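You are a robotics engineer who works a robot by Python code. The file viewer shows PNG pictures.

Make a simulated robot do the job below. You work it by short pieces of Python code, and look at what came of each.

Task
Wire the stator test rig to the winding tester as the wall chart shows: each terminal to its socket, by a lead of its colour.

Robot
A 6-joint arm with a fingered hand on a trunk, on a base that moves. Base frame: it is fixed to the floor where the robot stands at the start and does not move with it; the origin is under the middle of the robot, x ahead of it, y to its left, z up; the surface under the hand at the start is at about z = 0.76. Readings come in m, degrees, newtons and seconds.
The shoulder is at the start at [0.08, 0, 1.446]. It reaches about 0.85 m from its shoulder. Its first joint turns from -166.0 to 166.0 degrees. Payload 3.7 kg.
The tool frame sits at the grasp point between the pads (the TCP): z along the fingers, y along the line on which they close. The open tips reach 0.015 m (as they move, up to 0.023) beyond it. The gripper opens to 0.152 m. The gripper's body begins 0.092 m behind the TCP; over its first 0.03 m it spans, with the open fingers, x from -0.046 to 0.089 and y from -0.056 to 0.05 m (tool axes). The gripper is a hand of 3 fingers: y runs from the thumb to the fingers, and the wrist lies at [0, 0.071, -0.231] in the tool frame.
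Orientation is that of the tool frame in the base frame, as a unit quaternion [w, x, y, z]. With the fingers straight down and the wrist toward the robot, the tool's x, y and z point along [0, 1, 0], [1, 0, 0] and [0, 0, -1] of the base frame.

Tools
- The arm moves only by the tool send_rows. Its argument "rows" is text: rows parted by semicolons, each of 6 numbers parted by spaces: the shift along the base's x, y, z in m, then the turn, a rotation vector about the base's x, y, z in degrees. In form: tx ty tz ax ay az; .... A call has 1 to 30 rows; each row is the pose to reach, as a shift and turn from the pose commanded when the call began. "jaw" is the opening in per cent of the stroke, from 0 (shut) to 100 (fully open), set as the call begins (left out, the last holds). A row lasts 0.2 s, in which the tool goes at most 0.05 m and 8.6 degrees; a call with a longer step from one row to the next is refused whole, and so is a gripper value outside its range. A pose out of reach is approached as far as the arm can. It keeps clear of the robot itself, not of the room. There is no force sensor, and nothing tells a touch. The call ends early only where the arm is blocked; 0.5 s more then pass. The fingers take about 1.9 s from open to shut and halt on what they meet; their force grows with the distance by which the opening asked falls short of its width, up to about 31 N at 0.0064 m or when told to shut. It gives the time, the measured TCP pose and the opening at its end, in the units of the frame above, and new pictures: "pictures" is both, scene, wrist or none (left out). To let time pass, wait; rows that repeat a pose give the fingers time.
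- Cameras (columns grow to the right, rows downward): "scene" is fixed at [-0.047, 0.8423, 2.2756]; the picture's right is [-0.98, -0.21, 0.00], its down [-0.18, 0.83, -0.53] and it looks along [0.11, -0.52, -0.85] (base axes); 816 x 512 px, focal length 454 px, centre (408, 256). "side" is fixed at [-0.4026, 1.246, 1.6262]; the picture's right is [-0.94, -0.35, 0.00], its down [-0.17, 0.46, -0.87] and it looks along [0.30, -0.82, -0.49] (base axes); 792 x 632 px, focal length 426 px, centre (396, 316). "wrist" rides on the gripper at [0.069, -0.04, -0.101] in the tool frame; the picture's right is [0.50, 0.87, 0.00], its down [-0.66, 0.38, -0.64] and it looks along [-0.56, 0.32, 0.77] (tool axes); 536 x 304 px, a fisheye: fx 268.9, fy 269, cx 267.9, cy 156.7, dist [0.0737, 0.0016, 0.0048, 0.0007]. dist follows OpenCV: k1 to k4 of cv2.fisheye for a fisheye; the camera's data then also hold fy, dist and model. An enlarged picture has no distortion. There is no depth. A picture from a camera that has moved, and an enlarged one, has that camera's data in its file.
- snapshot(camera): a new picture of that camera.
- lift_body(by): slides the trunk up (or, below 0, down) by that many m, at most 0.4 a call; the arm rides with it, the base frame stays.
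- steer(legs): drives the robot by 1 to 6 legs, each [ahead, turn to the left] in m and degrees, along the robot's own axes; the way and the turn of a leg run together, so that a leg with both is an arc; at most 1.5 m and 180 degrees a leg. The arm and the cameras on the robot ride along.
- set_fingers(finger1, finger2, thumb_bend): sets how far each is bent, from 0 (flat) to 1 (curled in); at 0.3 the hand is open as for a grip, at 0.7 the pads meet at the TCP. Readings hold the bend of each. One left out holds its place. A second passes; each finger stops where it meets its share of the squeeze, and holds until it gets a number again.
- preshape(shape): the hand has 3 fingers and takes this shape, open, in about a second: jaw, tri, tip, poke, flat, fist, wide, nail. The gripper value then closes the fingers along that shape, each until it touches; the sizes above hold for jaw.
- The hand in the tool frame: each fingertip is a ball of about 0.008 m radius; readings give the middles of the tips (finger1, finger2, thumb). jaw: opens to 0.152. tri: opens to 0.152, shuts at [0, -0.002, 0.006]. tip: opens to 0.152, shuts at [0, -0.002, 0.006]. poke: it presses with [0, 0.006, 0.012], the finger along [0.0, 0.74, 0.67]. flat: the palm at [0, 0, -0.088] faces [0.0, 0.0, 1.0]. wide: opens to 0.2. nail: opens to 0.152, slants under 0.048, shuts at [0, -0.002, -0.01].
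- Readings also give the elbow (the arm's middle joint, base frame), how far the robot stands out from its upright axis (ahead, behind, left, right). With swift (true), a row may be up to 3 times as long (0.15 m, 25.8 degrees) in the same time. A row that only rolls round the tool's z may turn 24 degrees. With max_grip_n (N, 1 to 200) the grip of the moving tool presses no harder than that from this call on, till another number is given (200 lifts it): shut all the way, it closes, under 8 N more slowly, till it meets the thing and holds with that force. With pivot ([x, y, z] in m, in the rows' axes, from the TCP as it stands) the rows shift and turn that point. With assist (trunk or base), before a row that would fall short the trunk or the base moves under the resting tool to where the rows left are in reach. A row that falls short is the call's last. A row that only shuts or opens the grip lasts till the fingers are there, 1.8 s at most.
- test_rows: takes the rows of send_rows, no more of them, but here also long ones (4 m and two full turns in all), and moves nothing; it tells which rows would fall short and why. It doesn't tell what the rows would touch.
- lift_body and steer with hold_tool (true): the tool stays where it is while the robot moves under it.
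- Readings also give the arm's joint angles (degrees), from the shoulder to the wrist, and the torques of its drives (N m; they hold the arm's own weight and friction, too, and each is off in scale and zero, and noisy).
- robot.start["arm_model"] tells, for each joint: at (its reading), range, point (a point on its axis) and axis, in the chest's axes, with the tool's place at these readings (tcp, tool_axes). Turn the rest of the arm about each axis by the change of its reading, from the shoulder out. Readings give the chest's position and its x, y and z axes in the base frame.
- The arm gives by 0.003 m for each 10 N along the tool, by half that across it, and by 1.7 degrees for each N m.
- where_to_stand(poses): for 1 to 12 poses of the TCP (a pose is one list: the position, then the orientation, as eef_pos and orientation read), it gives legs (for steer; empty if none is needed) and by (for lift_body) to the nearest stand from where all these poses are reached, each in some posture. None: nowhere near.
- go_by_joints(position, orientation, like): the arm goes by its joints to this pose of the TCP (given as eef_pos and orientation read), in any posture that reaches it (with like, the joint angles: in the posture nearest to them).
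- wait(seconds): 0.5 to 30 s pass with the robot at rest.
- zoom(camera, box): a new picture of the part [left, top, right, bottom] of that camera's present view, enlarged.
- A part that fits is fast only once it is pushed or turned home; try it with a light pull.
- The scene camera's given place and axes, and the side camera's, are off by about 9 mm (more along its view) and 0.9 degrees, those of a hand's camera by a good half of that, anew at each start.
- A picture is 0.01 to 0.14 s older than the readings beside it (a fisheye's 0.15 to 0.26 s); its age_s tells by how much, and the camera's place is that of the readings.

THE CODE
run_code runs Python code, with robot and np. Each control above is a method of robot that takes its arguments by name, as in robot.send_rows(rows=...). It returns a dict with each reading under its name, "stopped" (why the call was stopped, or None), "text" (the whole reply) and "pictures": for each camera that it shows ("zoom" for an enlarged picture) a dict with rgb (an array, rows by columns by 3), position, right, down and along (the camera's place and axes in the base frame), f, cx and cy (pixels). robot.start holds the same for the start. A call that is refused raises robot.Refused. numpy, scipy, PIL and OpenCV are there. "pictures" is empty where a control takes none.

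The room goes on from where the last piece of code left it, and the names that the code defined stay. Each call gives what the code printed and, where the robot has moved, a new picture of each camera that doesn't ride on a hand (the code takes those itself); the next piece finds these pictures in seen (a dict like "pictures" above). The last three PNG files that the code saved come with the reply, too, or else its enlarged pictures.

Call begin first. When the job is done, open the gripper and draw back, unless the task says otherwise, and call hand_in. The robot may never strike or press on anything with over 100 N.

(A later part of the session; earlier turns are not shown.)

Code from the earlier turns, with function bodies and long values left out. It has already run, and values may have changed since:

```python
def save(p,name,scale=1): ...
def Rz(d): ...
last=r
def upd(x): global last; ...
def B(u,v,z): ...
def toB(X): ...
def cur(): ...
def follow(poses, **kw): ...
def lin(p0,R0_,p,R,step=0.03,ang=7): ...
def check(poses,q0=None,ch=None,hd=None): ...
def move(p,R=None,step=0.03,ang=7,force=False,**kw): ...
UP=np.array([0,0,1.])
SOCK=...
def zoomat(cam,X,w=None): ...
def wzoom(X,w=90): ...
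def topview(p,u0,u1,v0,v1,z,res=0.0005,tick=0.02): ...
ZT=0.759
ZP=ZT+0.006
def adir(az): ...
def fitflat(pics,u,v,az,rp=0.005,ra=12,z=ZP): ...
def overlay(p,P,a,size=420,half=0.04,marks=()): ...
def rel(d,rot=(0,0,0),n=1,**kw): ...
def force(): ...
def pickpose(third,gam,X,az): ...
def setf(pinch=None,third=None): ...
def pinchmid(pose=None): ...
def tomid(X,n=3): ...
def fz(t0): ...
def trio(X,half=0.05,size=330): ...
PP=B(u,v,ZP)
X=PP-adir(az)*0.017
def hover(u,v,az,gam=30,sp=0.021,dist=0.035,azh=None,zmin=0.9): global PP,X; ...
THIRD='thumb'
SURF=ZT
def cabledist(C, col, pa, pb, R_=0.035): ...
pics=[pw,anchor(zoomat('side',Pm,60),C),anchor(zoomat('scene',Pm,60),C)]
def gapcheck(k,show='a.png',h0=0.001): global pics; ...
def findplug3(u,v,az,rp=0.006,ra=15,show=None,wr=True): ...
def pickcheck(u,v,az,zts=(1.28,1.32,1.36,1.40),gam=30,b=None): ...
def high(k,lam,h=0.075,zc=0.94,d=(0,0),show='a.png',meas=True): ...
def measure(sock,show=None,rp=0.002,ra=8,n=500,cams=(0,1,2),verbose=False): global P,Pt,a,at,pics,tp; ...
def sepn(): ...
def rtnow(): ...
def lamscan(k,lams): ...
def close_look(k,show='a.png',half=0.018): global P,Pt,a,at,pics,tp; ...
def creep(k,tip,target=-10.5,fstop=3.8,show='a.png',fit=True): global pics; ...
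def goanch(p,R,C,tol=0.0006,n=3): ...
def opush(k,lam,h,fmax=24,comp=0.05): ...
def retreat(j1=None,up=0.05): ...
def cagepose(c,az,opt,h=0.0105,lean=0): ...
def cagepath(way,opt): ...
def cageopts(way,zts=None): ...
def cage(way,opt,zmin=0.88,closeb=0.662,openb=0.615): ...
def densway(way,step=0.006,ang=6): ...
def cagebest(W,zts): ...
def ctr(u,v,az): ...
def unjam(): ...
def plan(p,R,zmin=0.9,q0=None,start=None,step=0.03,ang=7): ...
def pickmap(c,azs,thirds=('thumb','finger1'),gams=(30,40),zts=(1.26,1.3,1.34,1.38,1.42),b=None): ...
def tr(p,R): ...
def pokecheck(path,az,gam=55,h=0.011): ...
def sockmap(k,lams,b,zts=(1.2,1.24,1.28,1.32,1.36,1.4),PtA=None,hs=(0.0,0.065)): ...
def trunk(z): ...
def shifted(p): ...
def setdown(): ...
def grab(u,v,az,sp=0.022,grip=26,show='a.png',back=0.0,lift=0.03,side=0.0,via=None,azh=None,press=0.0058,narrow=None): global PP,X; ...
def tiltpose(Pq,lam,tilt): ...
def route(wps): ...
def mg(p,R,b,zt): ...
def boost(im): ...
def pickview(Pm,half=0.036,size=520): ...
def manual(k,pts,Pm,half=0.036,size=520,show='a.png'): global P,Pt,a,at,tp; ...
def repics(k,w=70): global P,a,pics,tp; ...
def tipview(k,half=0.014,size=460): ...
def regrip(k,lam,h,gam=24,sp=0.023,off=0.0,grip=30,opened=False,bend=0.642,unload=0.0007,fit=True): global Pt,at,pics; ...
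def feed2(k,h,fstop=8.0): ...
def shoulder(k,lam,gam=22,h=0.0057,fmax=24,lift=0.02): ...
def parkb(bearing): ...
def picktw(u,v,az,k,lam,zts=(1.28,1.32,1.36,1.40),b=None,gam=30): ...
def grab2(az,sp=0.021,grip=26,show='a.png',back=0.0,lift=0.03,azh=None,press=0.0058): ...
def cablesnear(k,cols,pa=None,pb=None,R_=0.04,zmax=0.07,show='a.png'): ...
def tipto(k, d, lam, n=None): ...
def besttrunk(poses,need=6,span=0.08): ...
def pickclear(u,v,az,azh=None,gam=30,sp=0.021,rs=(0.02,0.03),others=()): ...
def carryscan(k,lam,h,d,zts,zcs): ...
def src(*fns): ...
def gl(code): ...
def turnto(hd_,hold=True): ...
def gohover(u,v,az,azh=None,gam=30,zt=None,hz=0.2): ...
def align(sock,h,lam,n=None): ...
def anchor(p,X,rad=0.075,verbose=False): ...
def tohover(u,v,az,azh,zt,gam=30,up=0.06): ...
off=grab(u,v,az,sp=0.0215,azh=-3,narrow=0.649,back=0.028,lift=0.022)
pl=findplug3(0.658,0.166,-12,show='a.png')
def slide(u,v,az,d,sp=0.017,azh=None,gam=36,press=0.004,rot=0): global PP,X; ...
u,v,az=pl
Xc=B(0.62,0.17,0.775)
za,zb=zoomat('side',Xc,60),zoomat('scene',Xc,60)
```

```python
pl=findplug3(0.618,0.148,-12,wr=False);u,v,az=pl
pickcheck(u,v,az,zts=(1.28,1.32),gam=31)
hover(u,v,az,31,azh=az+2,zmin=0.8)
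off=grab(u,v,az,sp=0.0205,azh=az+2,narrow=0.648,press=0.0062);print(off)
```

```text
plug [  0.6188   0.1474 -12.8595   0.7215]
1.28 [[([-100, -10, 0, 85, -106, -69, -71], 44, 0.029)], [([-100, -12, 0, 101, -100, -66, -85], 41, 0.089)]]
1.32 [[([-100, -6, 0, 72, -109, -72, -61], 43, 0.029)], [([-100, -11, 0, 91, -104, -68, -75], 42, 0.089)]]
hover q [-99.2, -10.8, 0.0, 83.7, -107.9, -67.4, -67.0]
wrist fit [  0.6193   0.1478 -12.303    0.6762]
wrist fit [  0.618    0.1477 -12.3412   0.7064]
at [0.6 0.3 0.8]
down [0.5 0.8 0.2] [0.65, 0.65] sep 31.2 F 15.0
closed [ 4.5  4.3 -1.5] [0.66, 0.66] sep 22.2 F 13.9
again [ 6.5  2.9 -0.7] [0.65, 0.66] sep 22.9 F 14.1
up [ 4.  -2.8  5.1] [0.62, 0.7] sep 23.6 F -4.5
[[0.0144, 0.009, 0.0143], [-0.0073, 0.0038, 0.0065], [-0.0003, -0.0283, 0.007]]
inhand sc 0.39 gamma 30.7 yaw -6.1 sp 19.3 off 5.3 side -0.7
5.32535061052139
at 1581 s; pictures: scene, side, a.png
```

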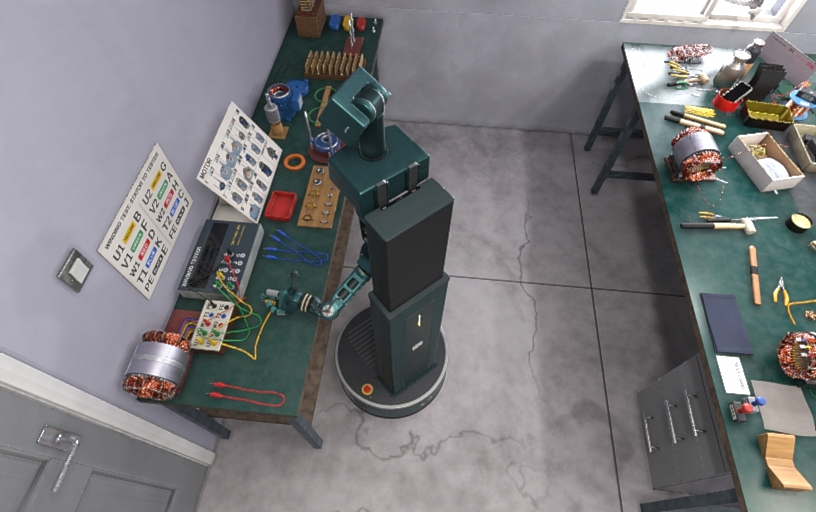

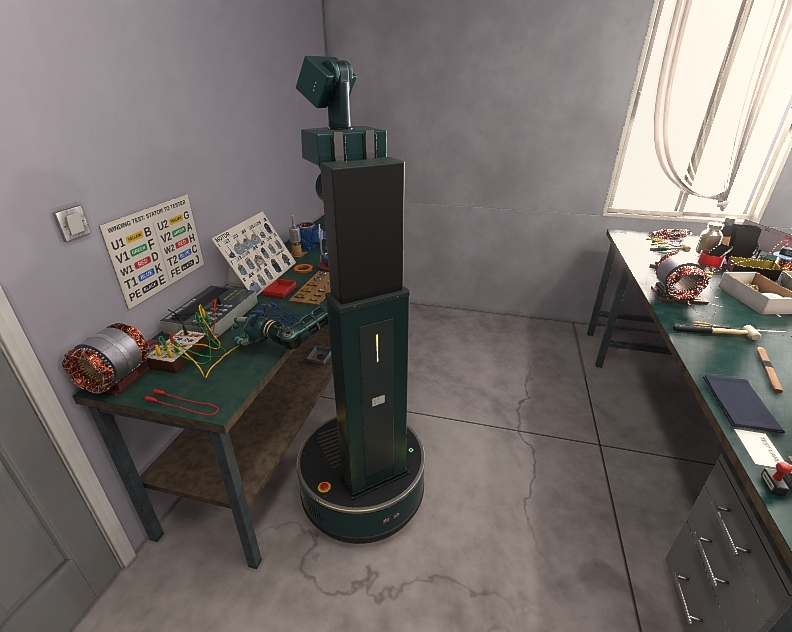

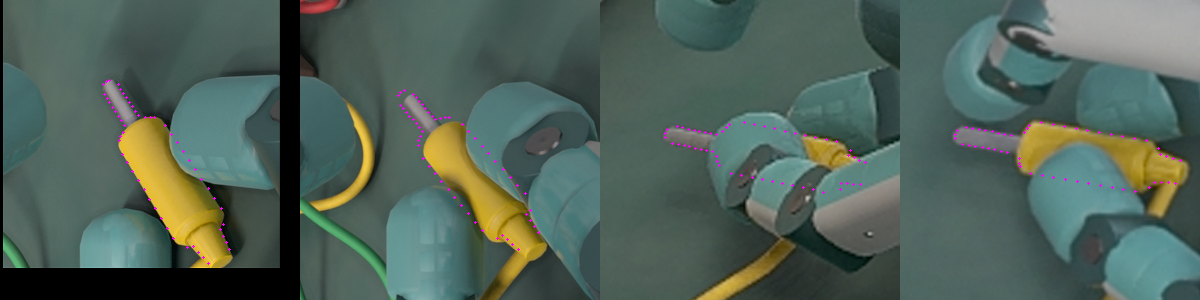

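```python
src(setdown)
pm=pinchmid();p0_,R0_=cur();Rn=Rz(-25)@R0_;pn=pm+Rz(-25)@(p0_-pm)+B(0.01,-0.015,0)
cc=lin(p0_,R0_,pn,Rn,0.01,5);print(check(cc));follow(cc);upd(robot.wait(seconds=0.5));print(sepn(),last['bend'])
setdown()
```

```text
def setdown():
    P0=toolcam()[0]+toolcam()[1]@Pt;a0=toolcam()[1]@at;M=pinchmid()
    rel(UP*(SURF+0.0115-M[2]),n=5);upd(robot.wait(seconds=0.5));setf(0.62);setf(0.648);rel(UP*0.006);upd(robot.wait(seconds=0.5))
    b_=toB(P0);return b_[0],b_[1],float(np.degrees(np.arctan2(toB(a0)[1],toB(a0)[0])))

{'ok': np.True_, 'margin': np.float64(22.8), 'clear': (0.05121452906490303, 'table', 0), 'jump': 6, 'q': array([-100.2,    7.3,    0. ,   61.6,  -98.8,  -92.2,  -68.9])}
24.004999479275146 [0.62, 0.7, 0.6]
at 1588 s; pictures: scene, side
```

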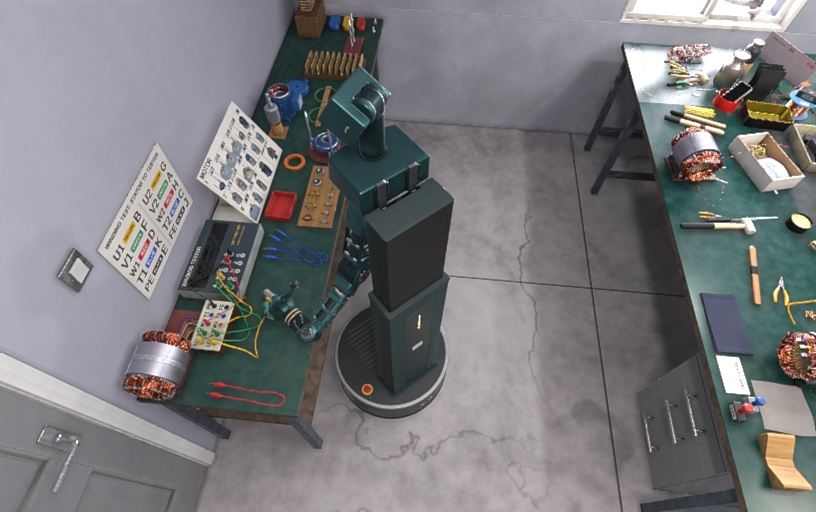

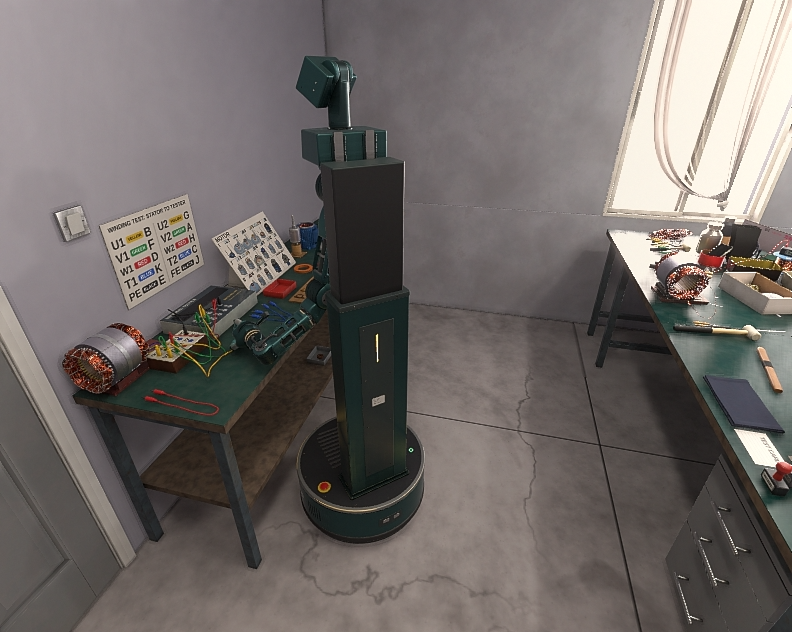

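```python
rel(UP*0.02,n=2);setf(0.56,0.56);setf(0.644,0.6);print(last['fingertips'])
pm=toB(pinchmid());print(pm)
rel(UP*-0.012,n=2);upd(robot.wait(seconds=0.5))
guess=(pm[0]+0.02*np.cos(np.radians(-38)),pm[1]+0.02*np.sin(np.radians(-38)),-38)
Pw=B(guess[0],guess[1],ZP);zw=wzoom(Pw-adir(-38)*0.01,150)
r_=fitflat([zw],*guess,0.008,20,z=ZP);print(r_)
save(np.hstack([overlay(zw,B(r_[0],r_[1],ZP),adir(r_[2]),450,0.05),trio(Pw,0.05,300)[:, :0].repeat(1,0).reshape(450,0,3) if False else np.zeros((450,1,3),np.uint8)]),'a.png')
```

```text
[[0.017, 0.0103, 0.006], [-0.0179, 0.0109, 0.0055], [0.0006, -0.0283, 0.0063]]
[0.6094 0.1402 0.7949]
(np.float64(0.6280092947296086), np.float64(0.125718957860994), np.float64(-35.80030609869168), np.float64(0.7021778426353399))
at 1592 s; pictures: scene, side, a.png
```

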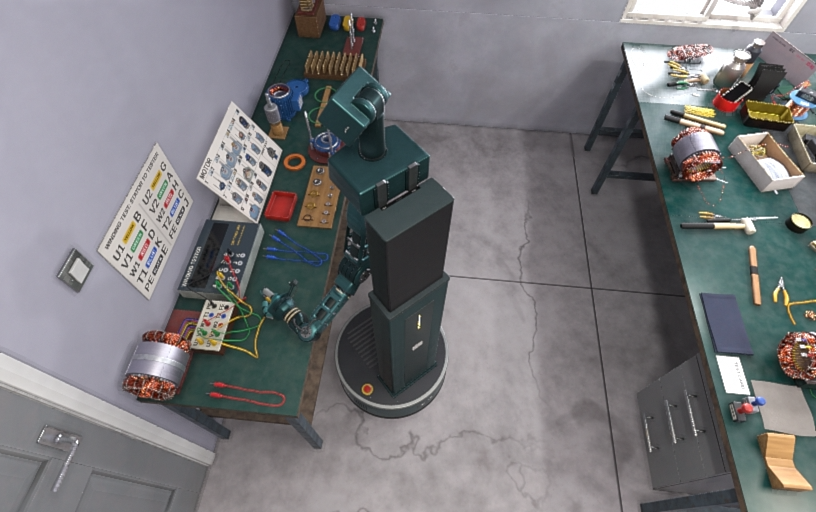

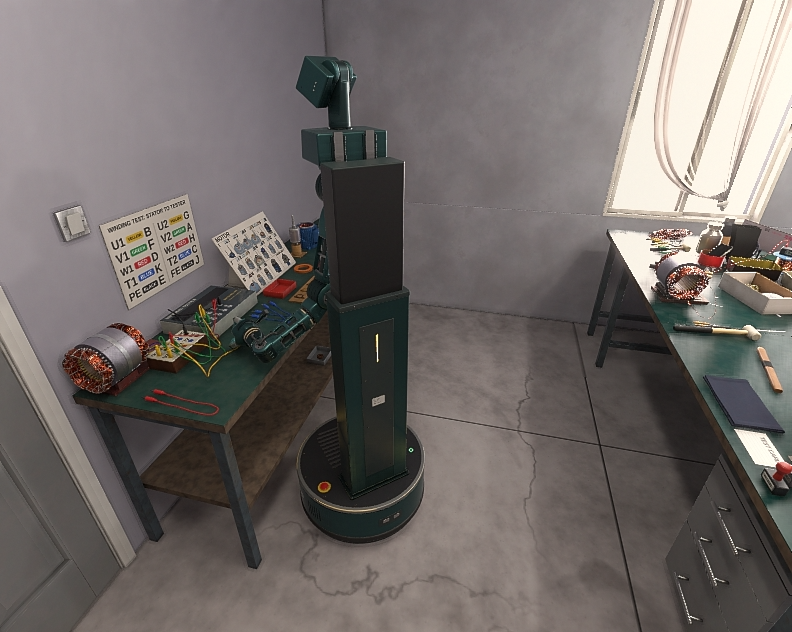

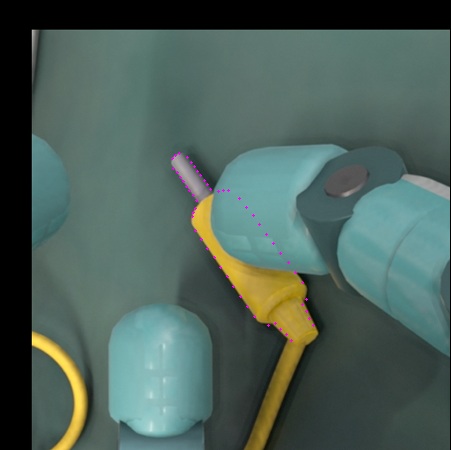

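```python
u,v,az=r_[:3]
pickcheck(u,v,az,zts=(1.32,),gam=32)
Xg=B(u,v,SURF+0.0105)-adir(az)*0.0205;p,R=pickpose(THIRD,32,Xg,az);move(p+UP*0.015,R)
off=grab(u,v,az,sp=0.0205,azh=az,narrow=0.648,press=0.005);print(off)
```

```text
1.32 [[([-100, 9, 0, 55, -98, -92, -64], 23, 0.031)], [([-100, 4, 0, 76, -98, -90, -80], 25, 0.091)]]
wrist fit [  0.6274   0.1251 -35.8999   0.7867]
wrist fit [  0.6285   0.1255 -35.8704   0.8264]
at [-0.3 -0.2  0.7]
down [ 0.3 -0.5 -1.4] [0.65, 0.65] sep 32.8 F 13.0
closed [ 1.6 -2.3 -0.3] [0.66, 0.66] sep 24.6 F 8.4
again [ 1.9 -2.5 -1.7] [0.67, 0.67] sep 22.1 F 5.9
up [ 2.9 -3.6  7.8] [0.67, 0.67] sep 22.1 F -1.2
[[0.0114, 0.0062, 0.0083], [-0.0107, 0.0071, 0.0077], [0.0006, -0.0283, 0.0063]]
inhand sc 0.36 gamma 32.3 yaw -2.0 sp 18.0 off 3.3 side -0.2
3.2512899576922423
at 1605 s; pictures: scene, side, a.png
```

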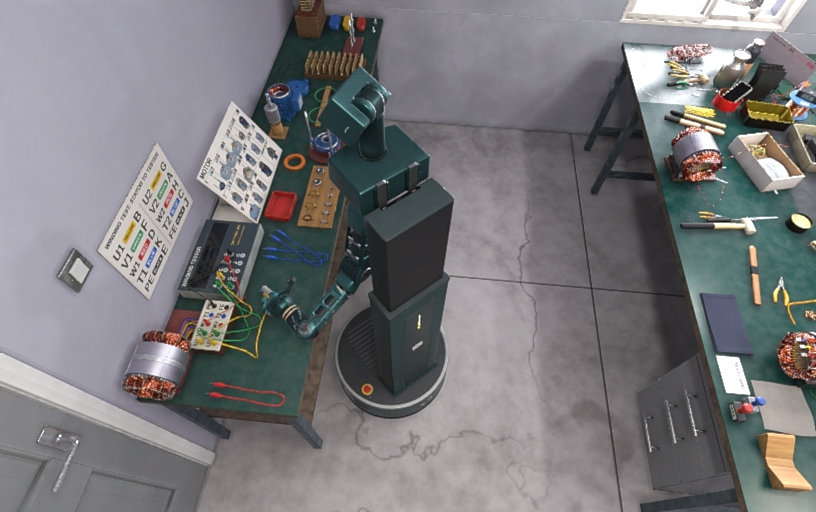

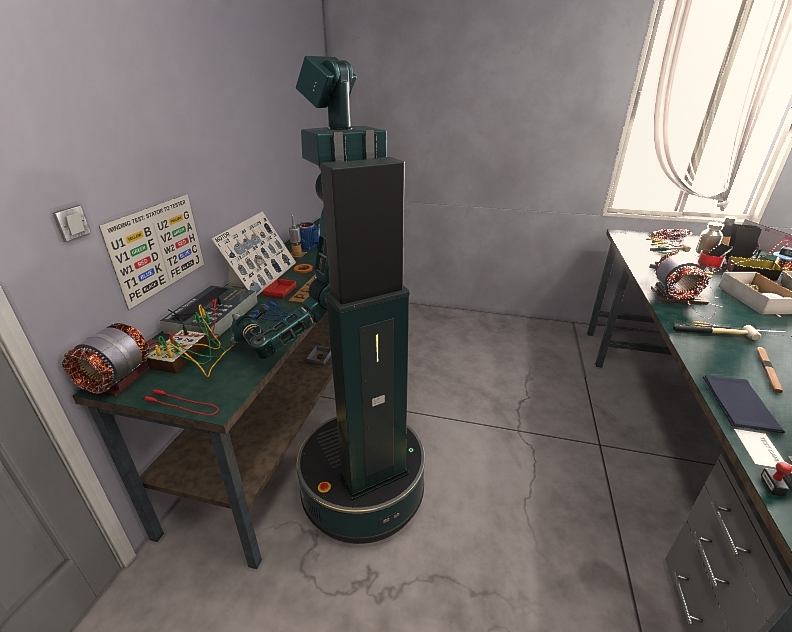

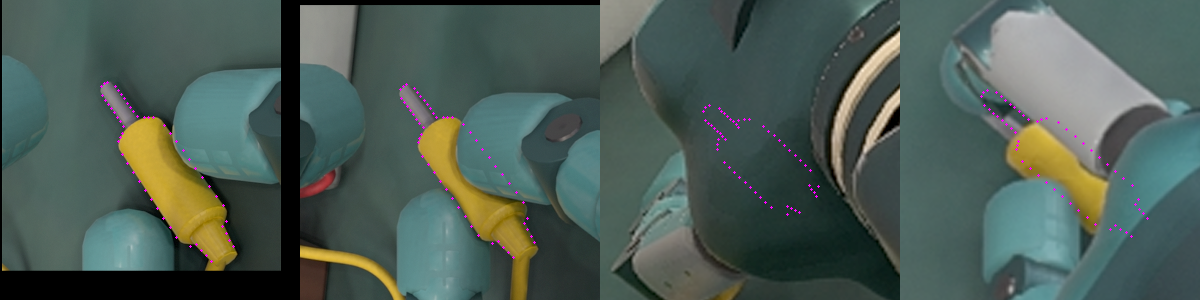

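```python
setf(None,0.64)
upd(robot.lift_body(by=0.06));upd(robot.wait(seconds=0.5))
lamscan('G',range(240,281,10))
carryscan('G',255,0.045,(0.008,0.004),(1.36,1.38,1.40),(0.905,0.92))
high('G',255,h=0.045,zc=0.915,d=(0.008,0.004))
```

```text
240 (0.9, 'tester') (2.3, 'tester') [20] [7]
250 (0.9, 'tester') (2.3, 'tester') [25] [11]
260 (0.9, 'tester') (2.3, 'tester') [21] [15]
270 (0.9, 'tester') (2.3, 'tester') [9] [19]
280 (0.9, 'tester') (2.3, 'tester') [] [24]
1.36 [(0.905, np.float64(7.9), 7), (0.92, np.float64(5.3), 8)]
1.38 [(0.905, np.float64(11.5), 7), (0.92, np.float64(8.8), 9)]
1.4 [(0.905, np.float64(15.2), 9), (0.92, np.float64(12.4), 11)]
target z 0.9028675834174192
carry twist 41 {'ok': np.True_, 'margin': np.float64(4.9), 'clear': (0.12687533649799881, 'table', 0), 'jump': 4, 'q': array([ -45.4,   39.6,    0. ,   57. ,   -7.3, -100. ,  -79.1])}
path clear (38.2, 'B')
[0.67, 0.67, 0.64] [-45.4, 39.2, 0.0, 57.9, -7.2, -100.6, -79.1]
G tip [10.1  4.5 44.6] tilt [ 0.  -0.7] sc 0.46 moved 1.7mm 0.8deg [2, 5, 4] [0.67, 0.67, 0.64]
gamma 33.1 yaw -2.2 sp 18.7 off 5.3 side -0.4
at 1616 s; pictures: scene, side, a.png
```

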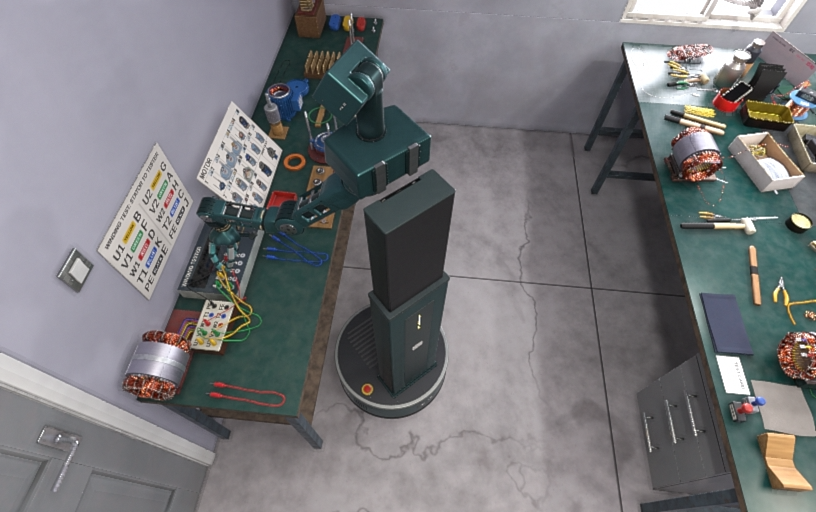

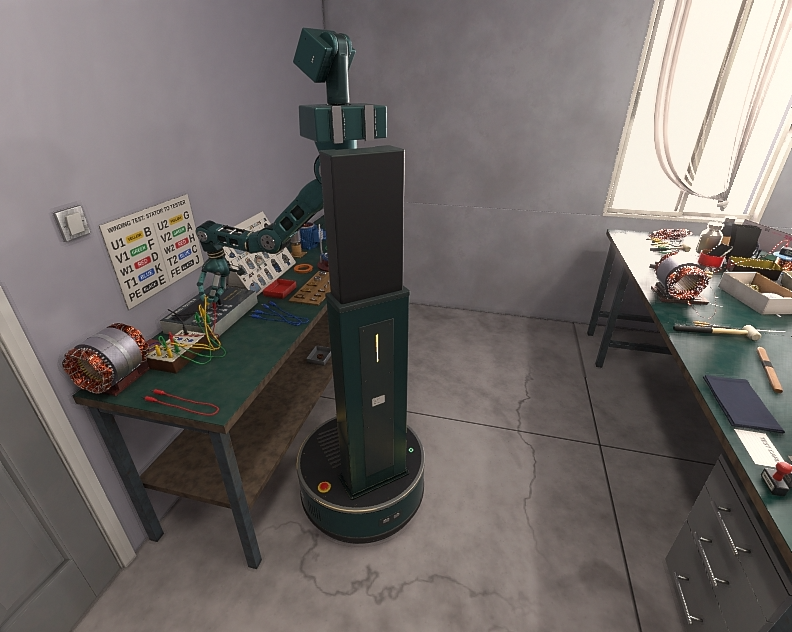

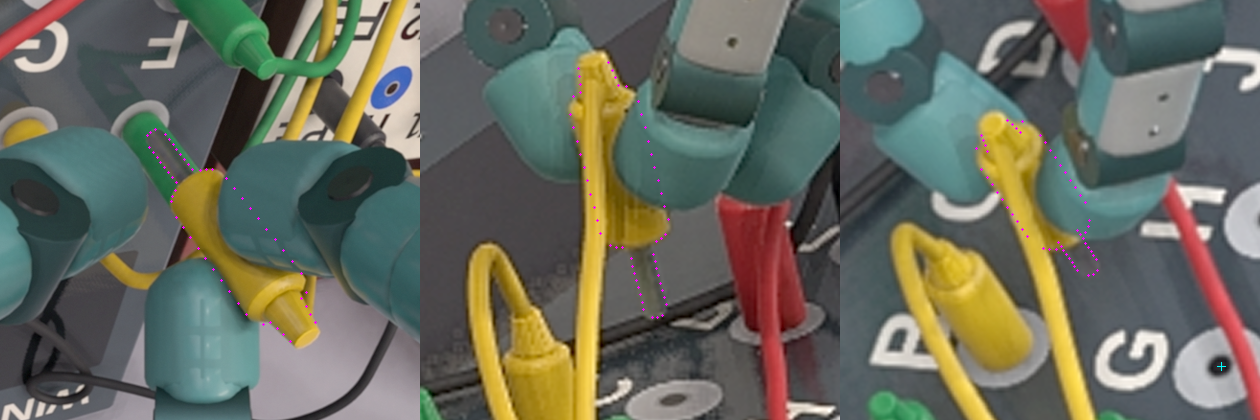

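```python
tipto('G',(9,4,8),255)
tip=measure('G','a.png',rp=0.0015,ra=4,n=300)
cabledist(SOCK['G'],'red',pics[0],pics[1])
```

```text
tipto (9, 4, 8) (10.4, 'B')
G tip [9.9 3.9 7.1] tilt [-0.1 -0.8] sc 0.47 moved 0.5mm 0.1deg [1, 5, 4] [0.67, 0.67, 0.64]
max 1.3 nearest [-4. -2. 14.]
-0.01 [  0.4 -10.   17.8] [0.9 0.  1.5]
0 [-7.   0.  16.5] [0.8 0.  1.4]
0.01 [-13.9  10.   15.7] [1.2 0.  1.7]
0.02 [-19.4  20.   13.6] [1.  0.  1.5]
at 1619 s; pictures: scene, side, a.png
```

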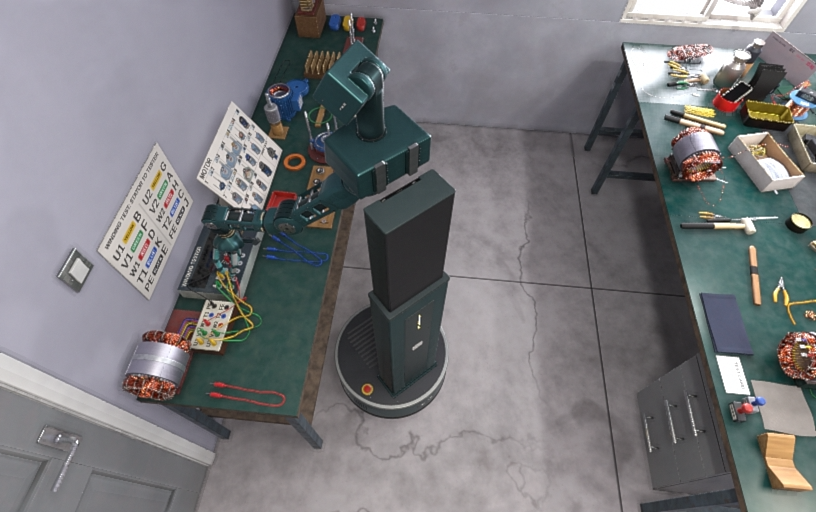

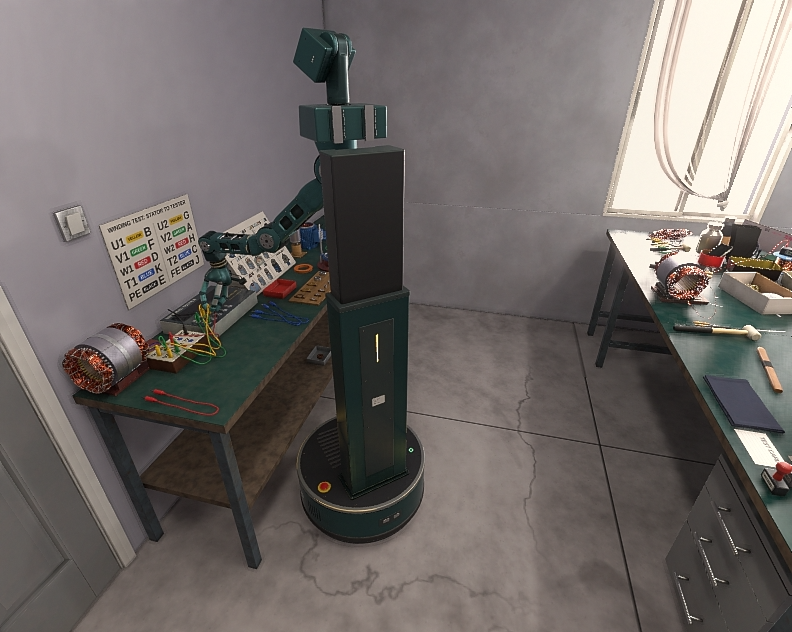

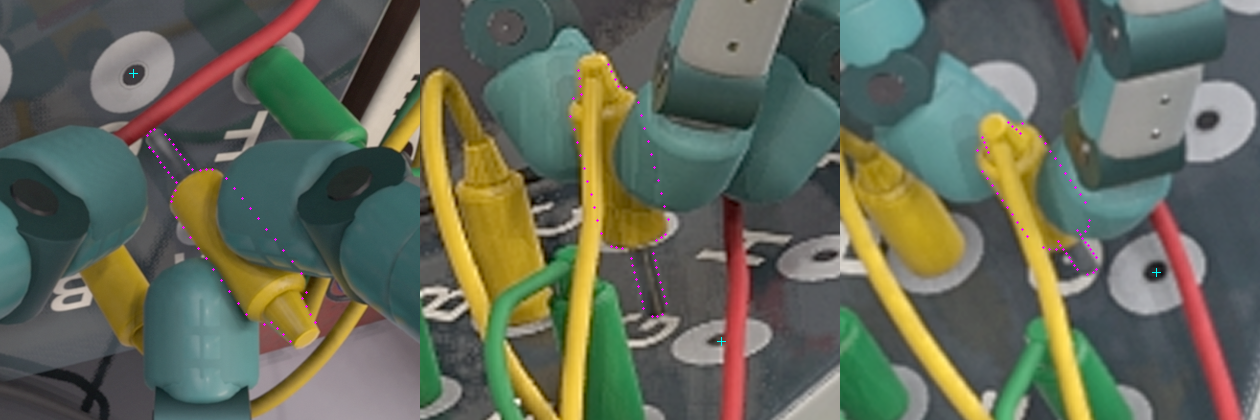

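```python
tipto('G',(6,3,4),255)
tipto('G',(-12,-7,4),255)
tipto('G',(0,0,5),255)
tip=measure('G','a.png',rp=0.0015,ra=4,n=300)
cabledist(SOCK['G'],'red',pics[0],pics[1])
```

```text
tipto (6, 3, 4) (9.0, 'B')
tipto (-12, -7, 4) (10.1, 'B')
tipto (0, 0, 5) (16.4, 'tester')
G tip [ 0.  -0.1  5.8] tilt [-1.   0.4] sc 0.43 moved 1.2mm 1.5deg [2, 4, 3] [0.67, 0.67, 0.64]
max 1.35 nearest [-8. -8.  8.]
-0.01 [ -8. -10.  11.] [0.9 0.  1.1]
0 [-15.9   0.    8.8] [0.9 0.  1.5]
0.01 [-22.1  10.    7.4] [1.1 0.  1.8]
0.02 [-27.1  20.    3.2] [0.8 0.  1. ]
at 1624 s; pictures: scene, side, a.png
```

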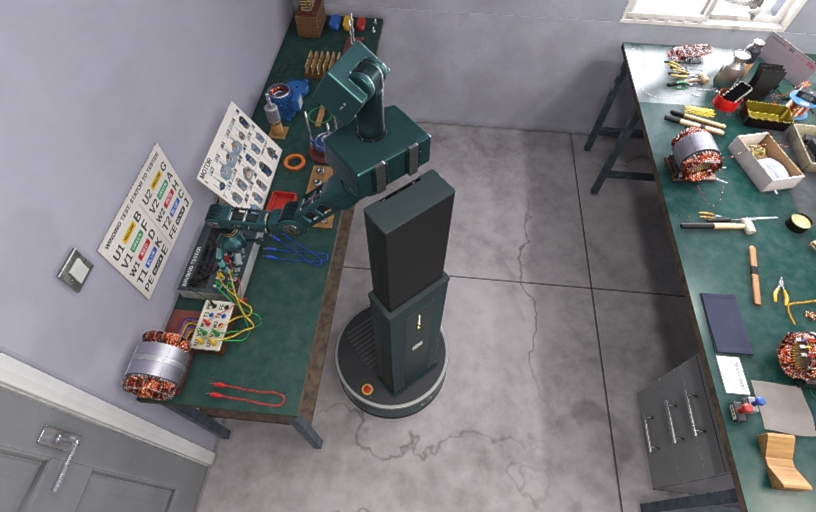

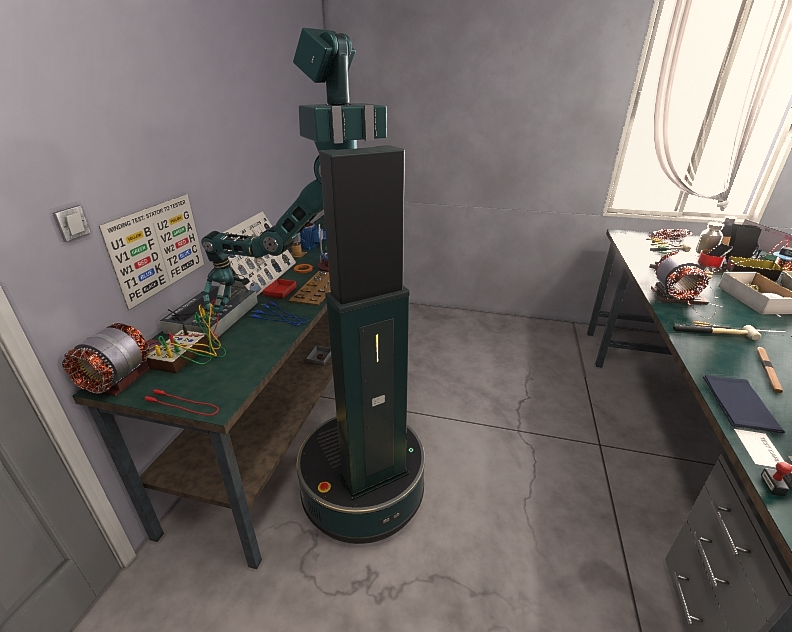

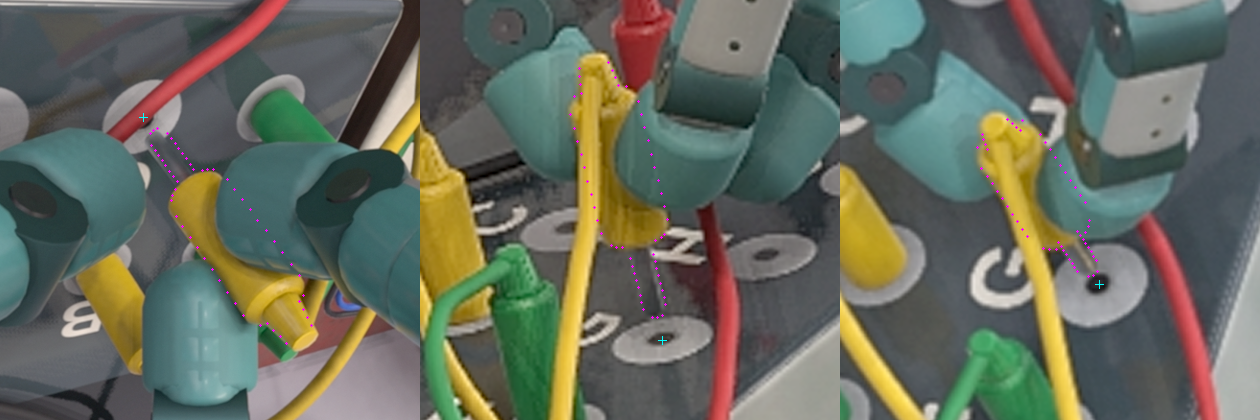

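```python
rel(B(0,0,-0.0025),n=1)
tip=close_look('G')
```

```text
G close tip [ 1.2 -0.5  2.8] tilt [ 0.1 -0.3] sc 0.39
at 1625 s; pictures: scene, side, a.png
```

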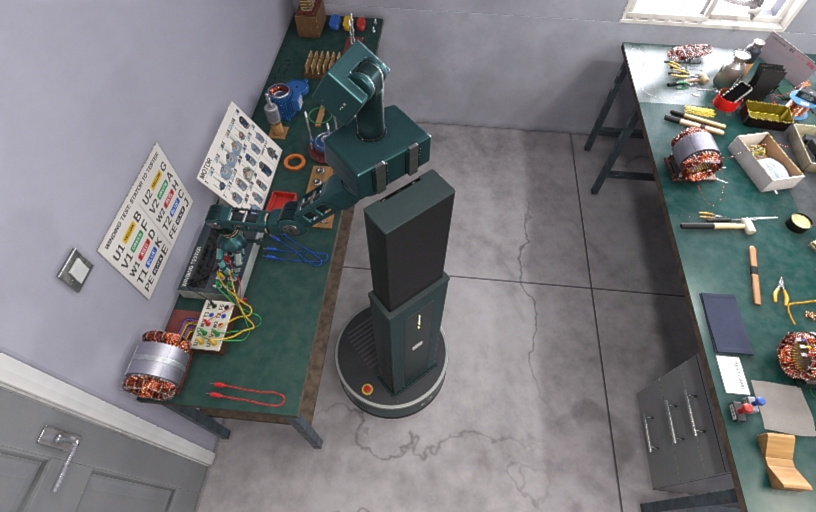

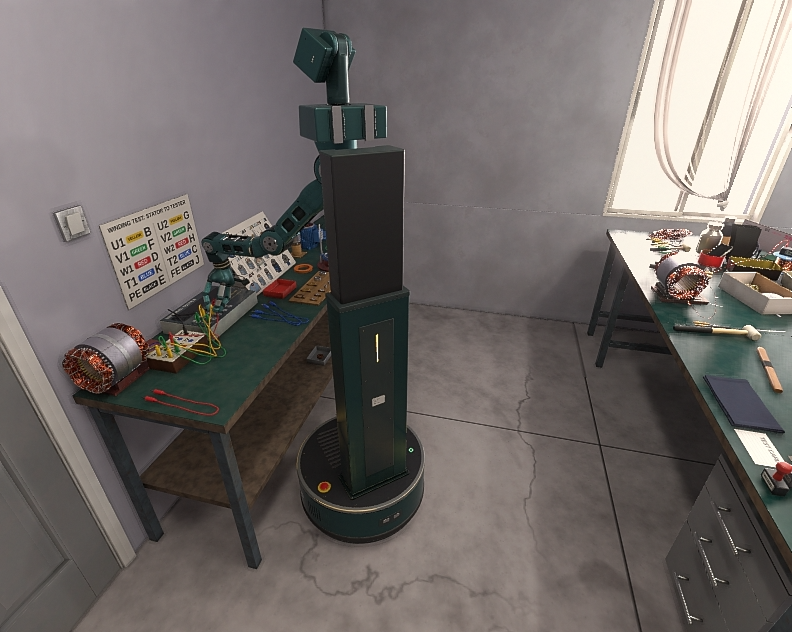

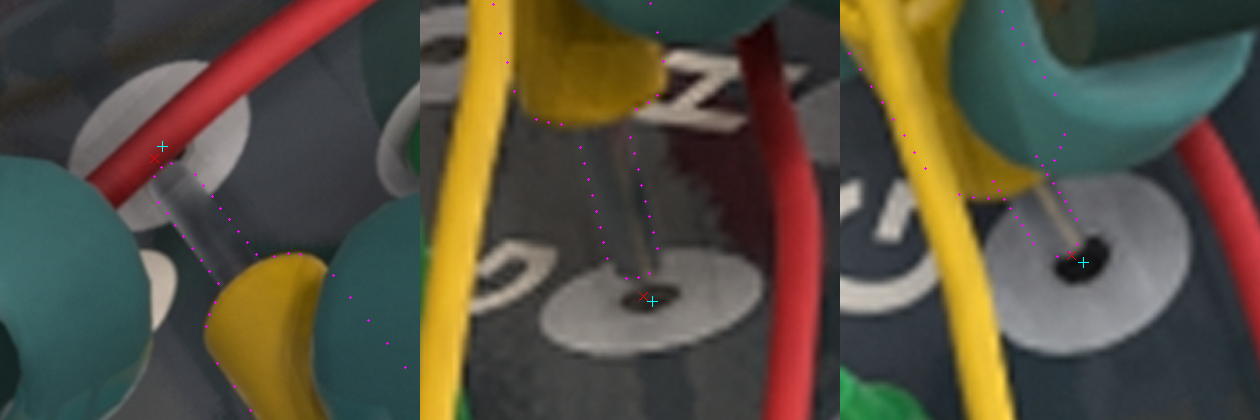

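```python
rel(B(-0.001,0.0005,0),n=1)
tip=close_look('G')
```

```text
G close tip [-0.6  0.4  3.1] tilt [-0.  -0.6] sc 0.41
at 1626 s; pictures: scene, side, a.png
```

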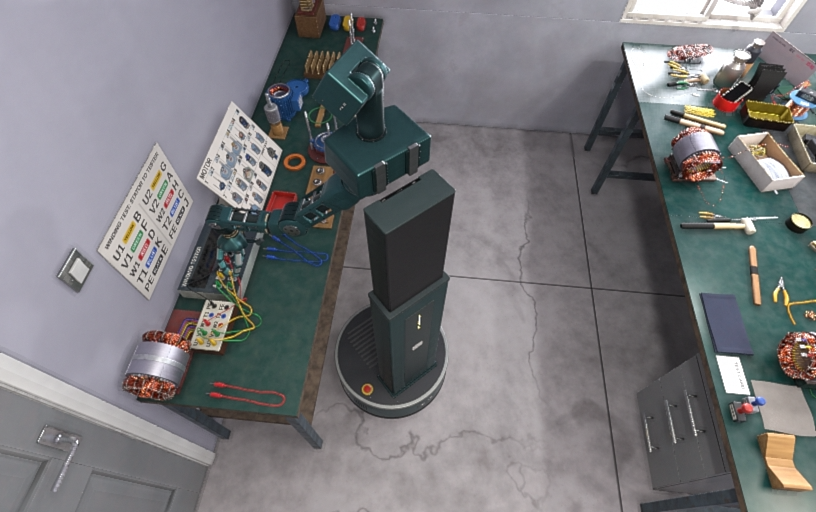

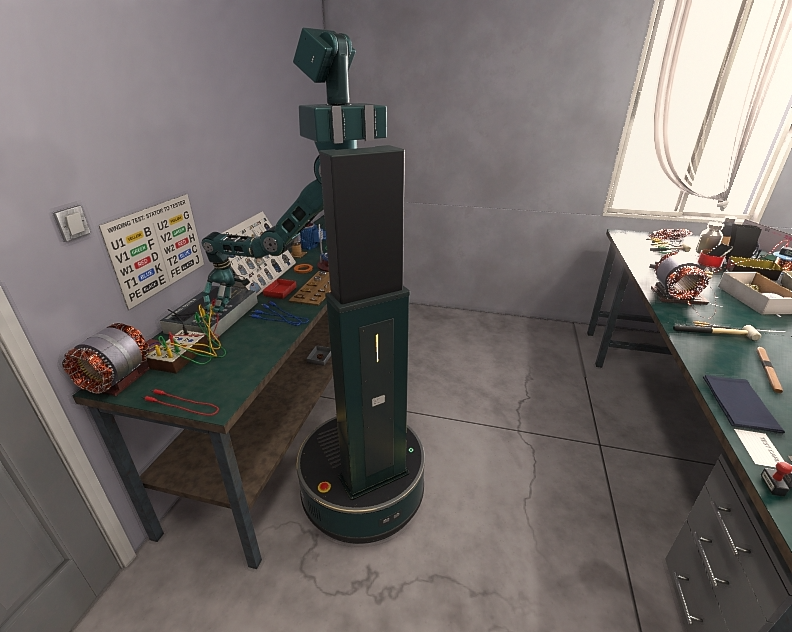

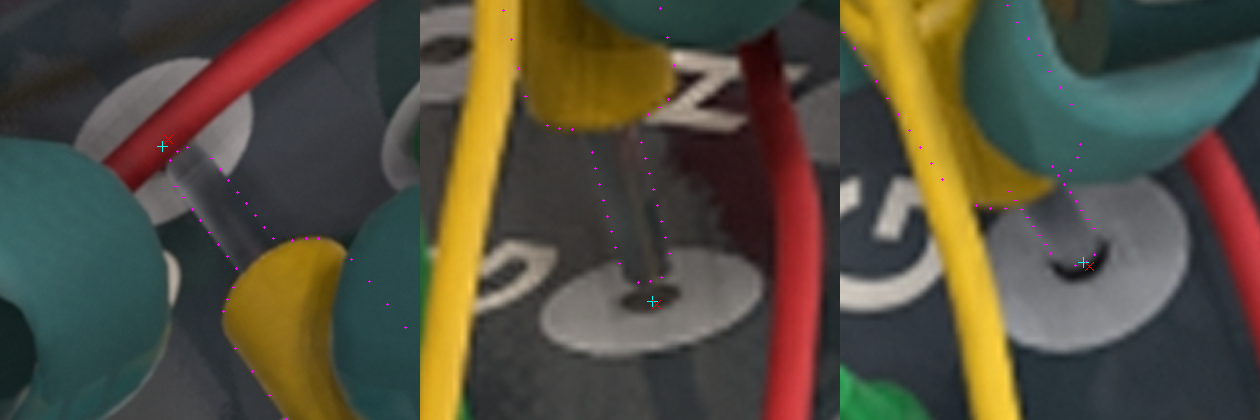

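```python
h=creep('G',np.array([-0.25,0.2,3.0]),target=-6,fstop=3.2)
```

```text
creep ['-0.7/1.4N/22.5', '-1.9/0.9N/22.5', '-3.7/2.4N/22.5', '-5.0/5.4N/22.5']
gap 13.2 [1.1 0.1] 0.38
at 1630 s; pictures: scene, side, a.png
```

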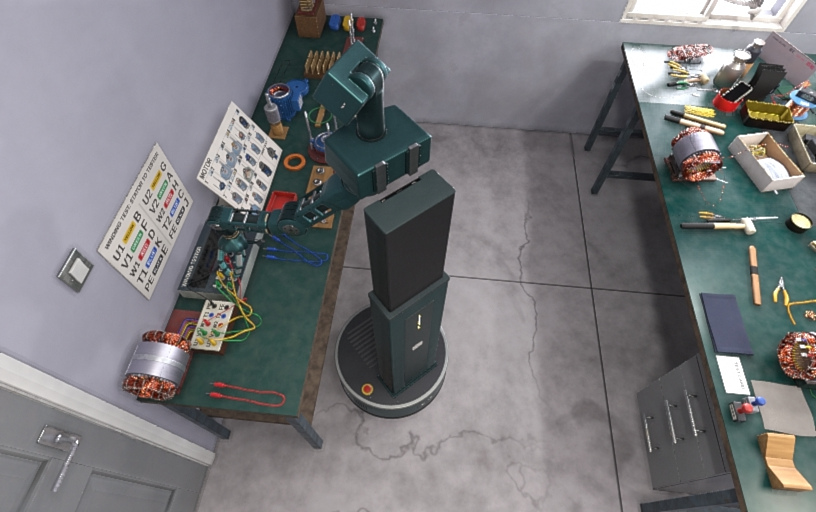

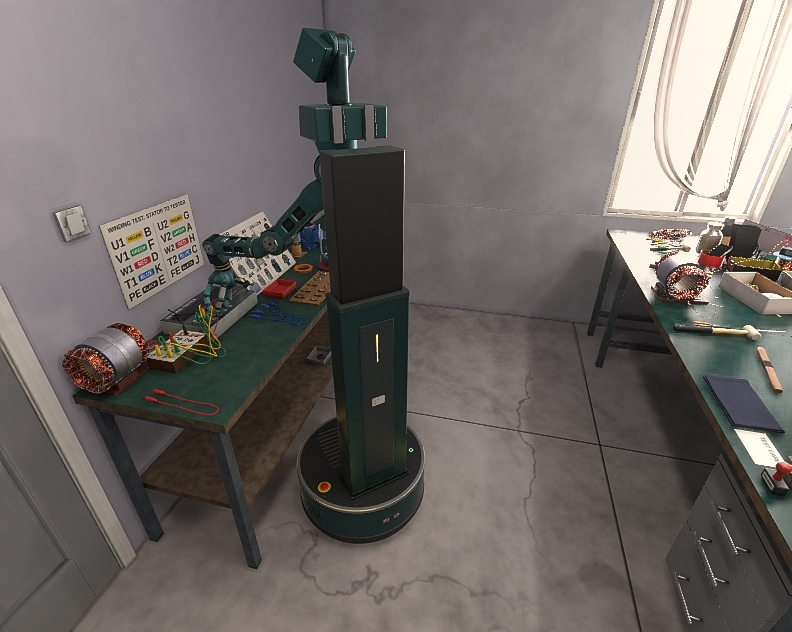

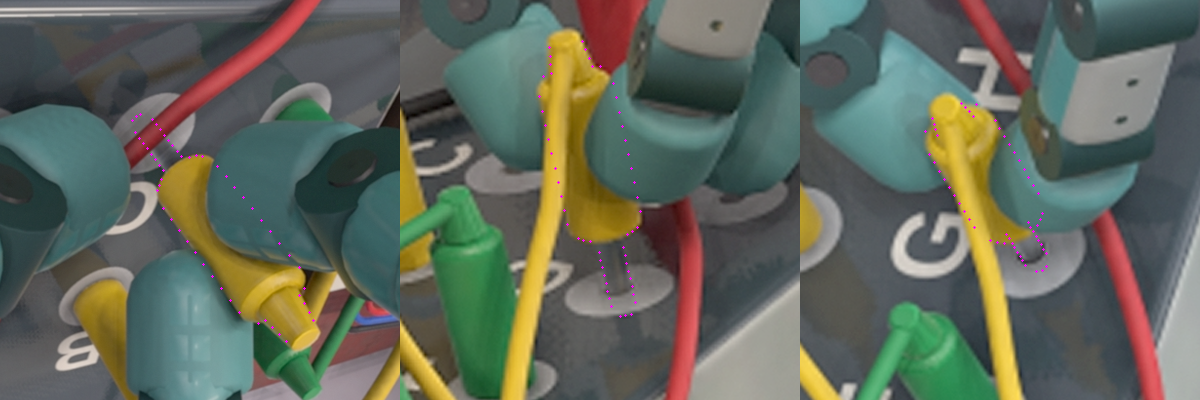

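```python
h=regrip('G',255,h,gam=26,sp=0.023);print(h,sepn())
if sepn()>21:
    h=feed2('G',h);print(h);g=gapcheck('G',h0=h)
```

```text
gap 13.2 [ 2.3 -2.7] 0.4
clear (9.9, 'B') (6.6, 'tester') 20.8
goanch [-1.2 -0.1  1. ] 3
[0.66, 0.67, 0.64] sep 21.8
0.01316545393895287 23.03670983452281
feed ['-0.8/0.2N/23.0', '-3.8/1.1N/23.0', '-6.0/4.4N/23.0', '-6.2/8.3N/23.0']
0.006987580648514584
G gap 5.7 [1.8 0.8] 0.31
at 1641 s; pictures: scene, side, b.png, a.png
```

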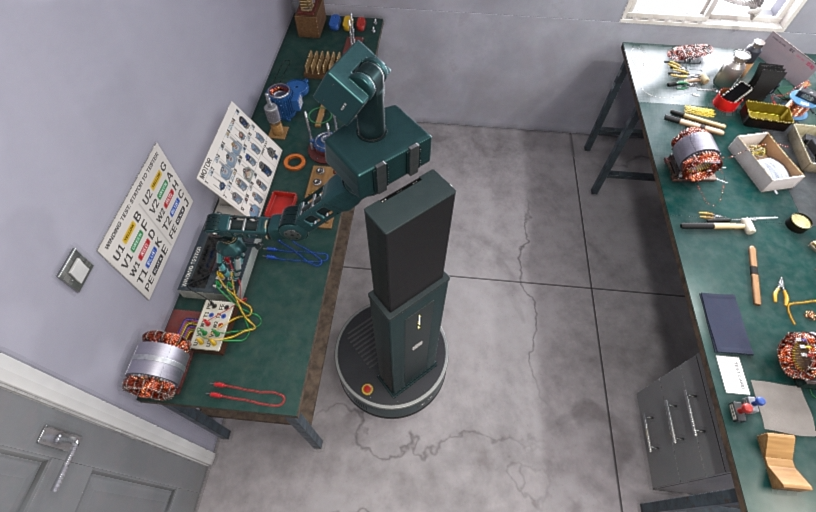

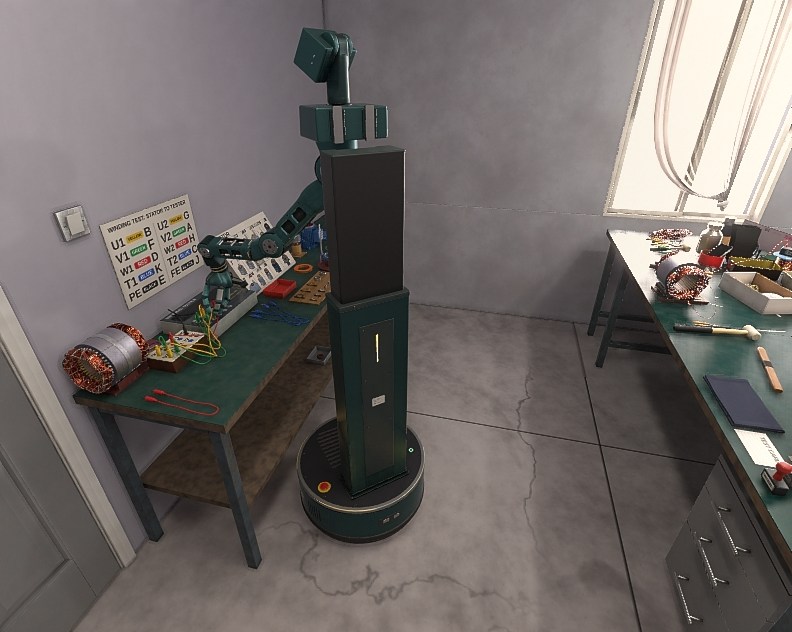

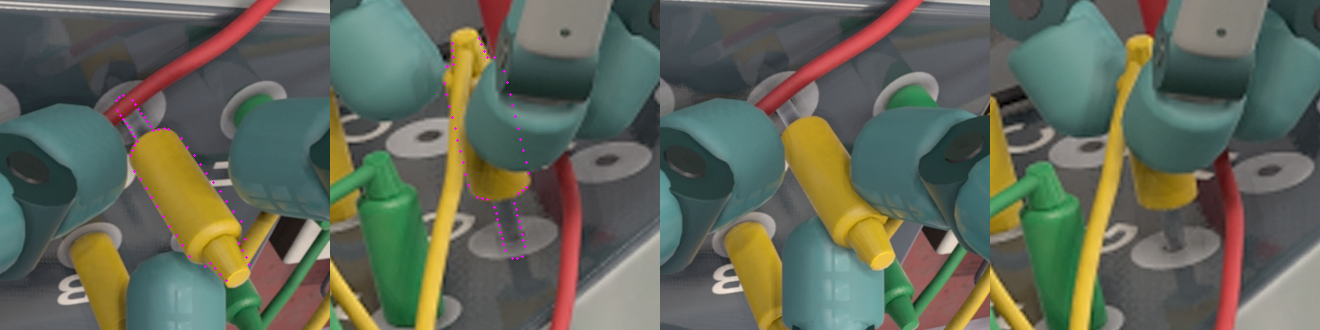

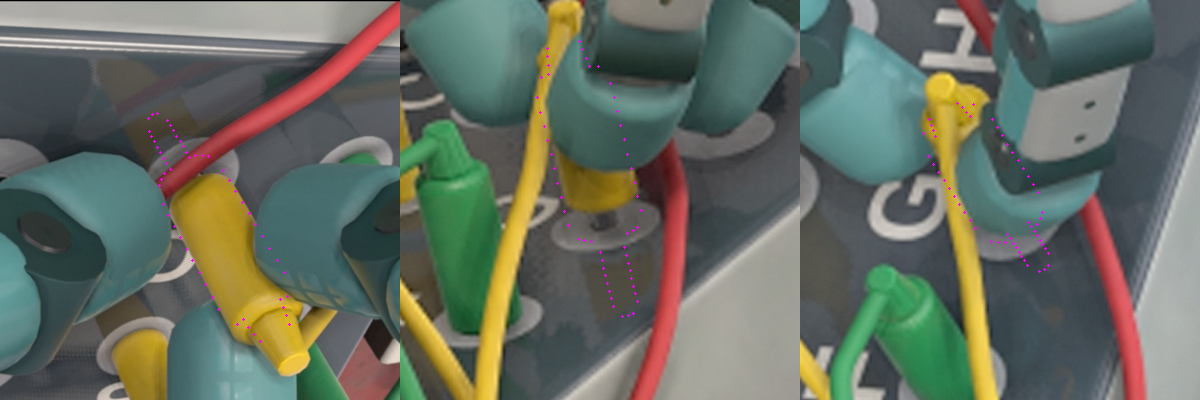

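```python
r=shoulder('G',255)
```

```text
clear (9.0, 'B') (14.1, 'B') 18.6
goanch [ 0.2  0.2 -0.6] 1
[0.7, 0.71, 0.64] sep 13.6
3:6N/-1.1/-0.0/14.7 6:10N/-1.5/-0.6/15.0 9:15N/-1.8/-1.0/15.0 12:14N/-5.8/-0.2/15.8 15:16N/-7.8/0.4/15.4 18:24N/-7.9/-0.3/15.4
drop 6.7, unloaded F 9.8 z -5.8 [[0.0076, 0.0041, 0.0062], [-0.0071, 0.0037, 0.0061], [0.001, -0.0193, 0.0065]]
G gap 0.7 [-0.4  1.1] 0.33
at 1658 s; pictures: scene, side, b.png, a.png
```

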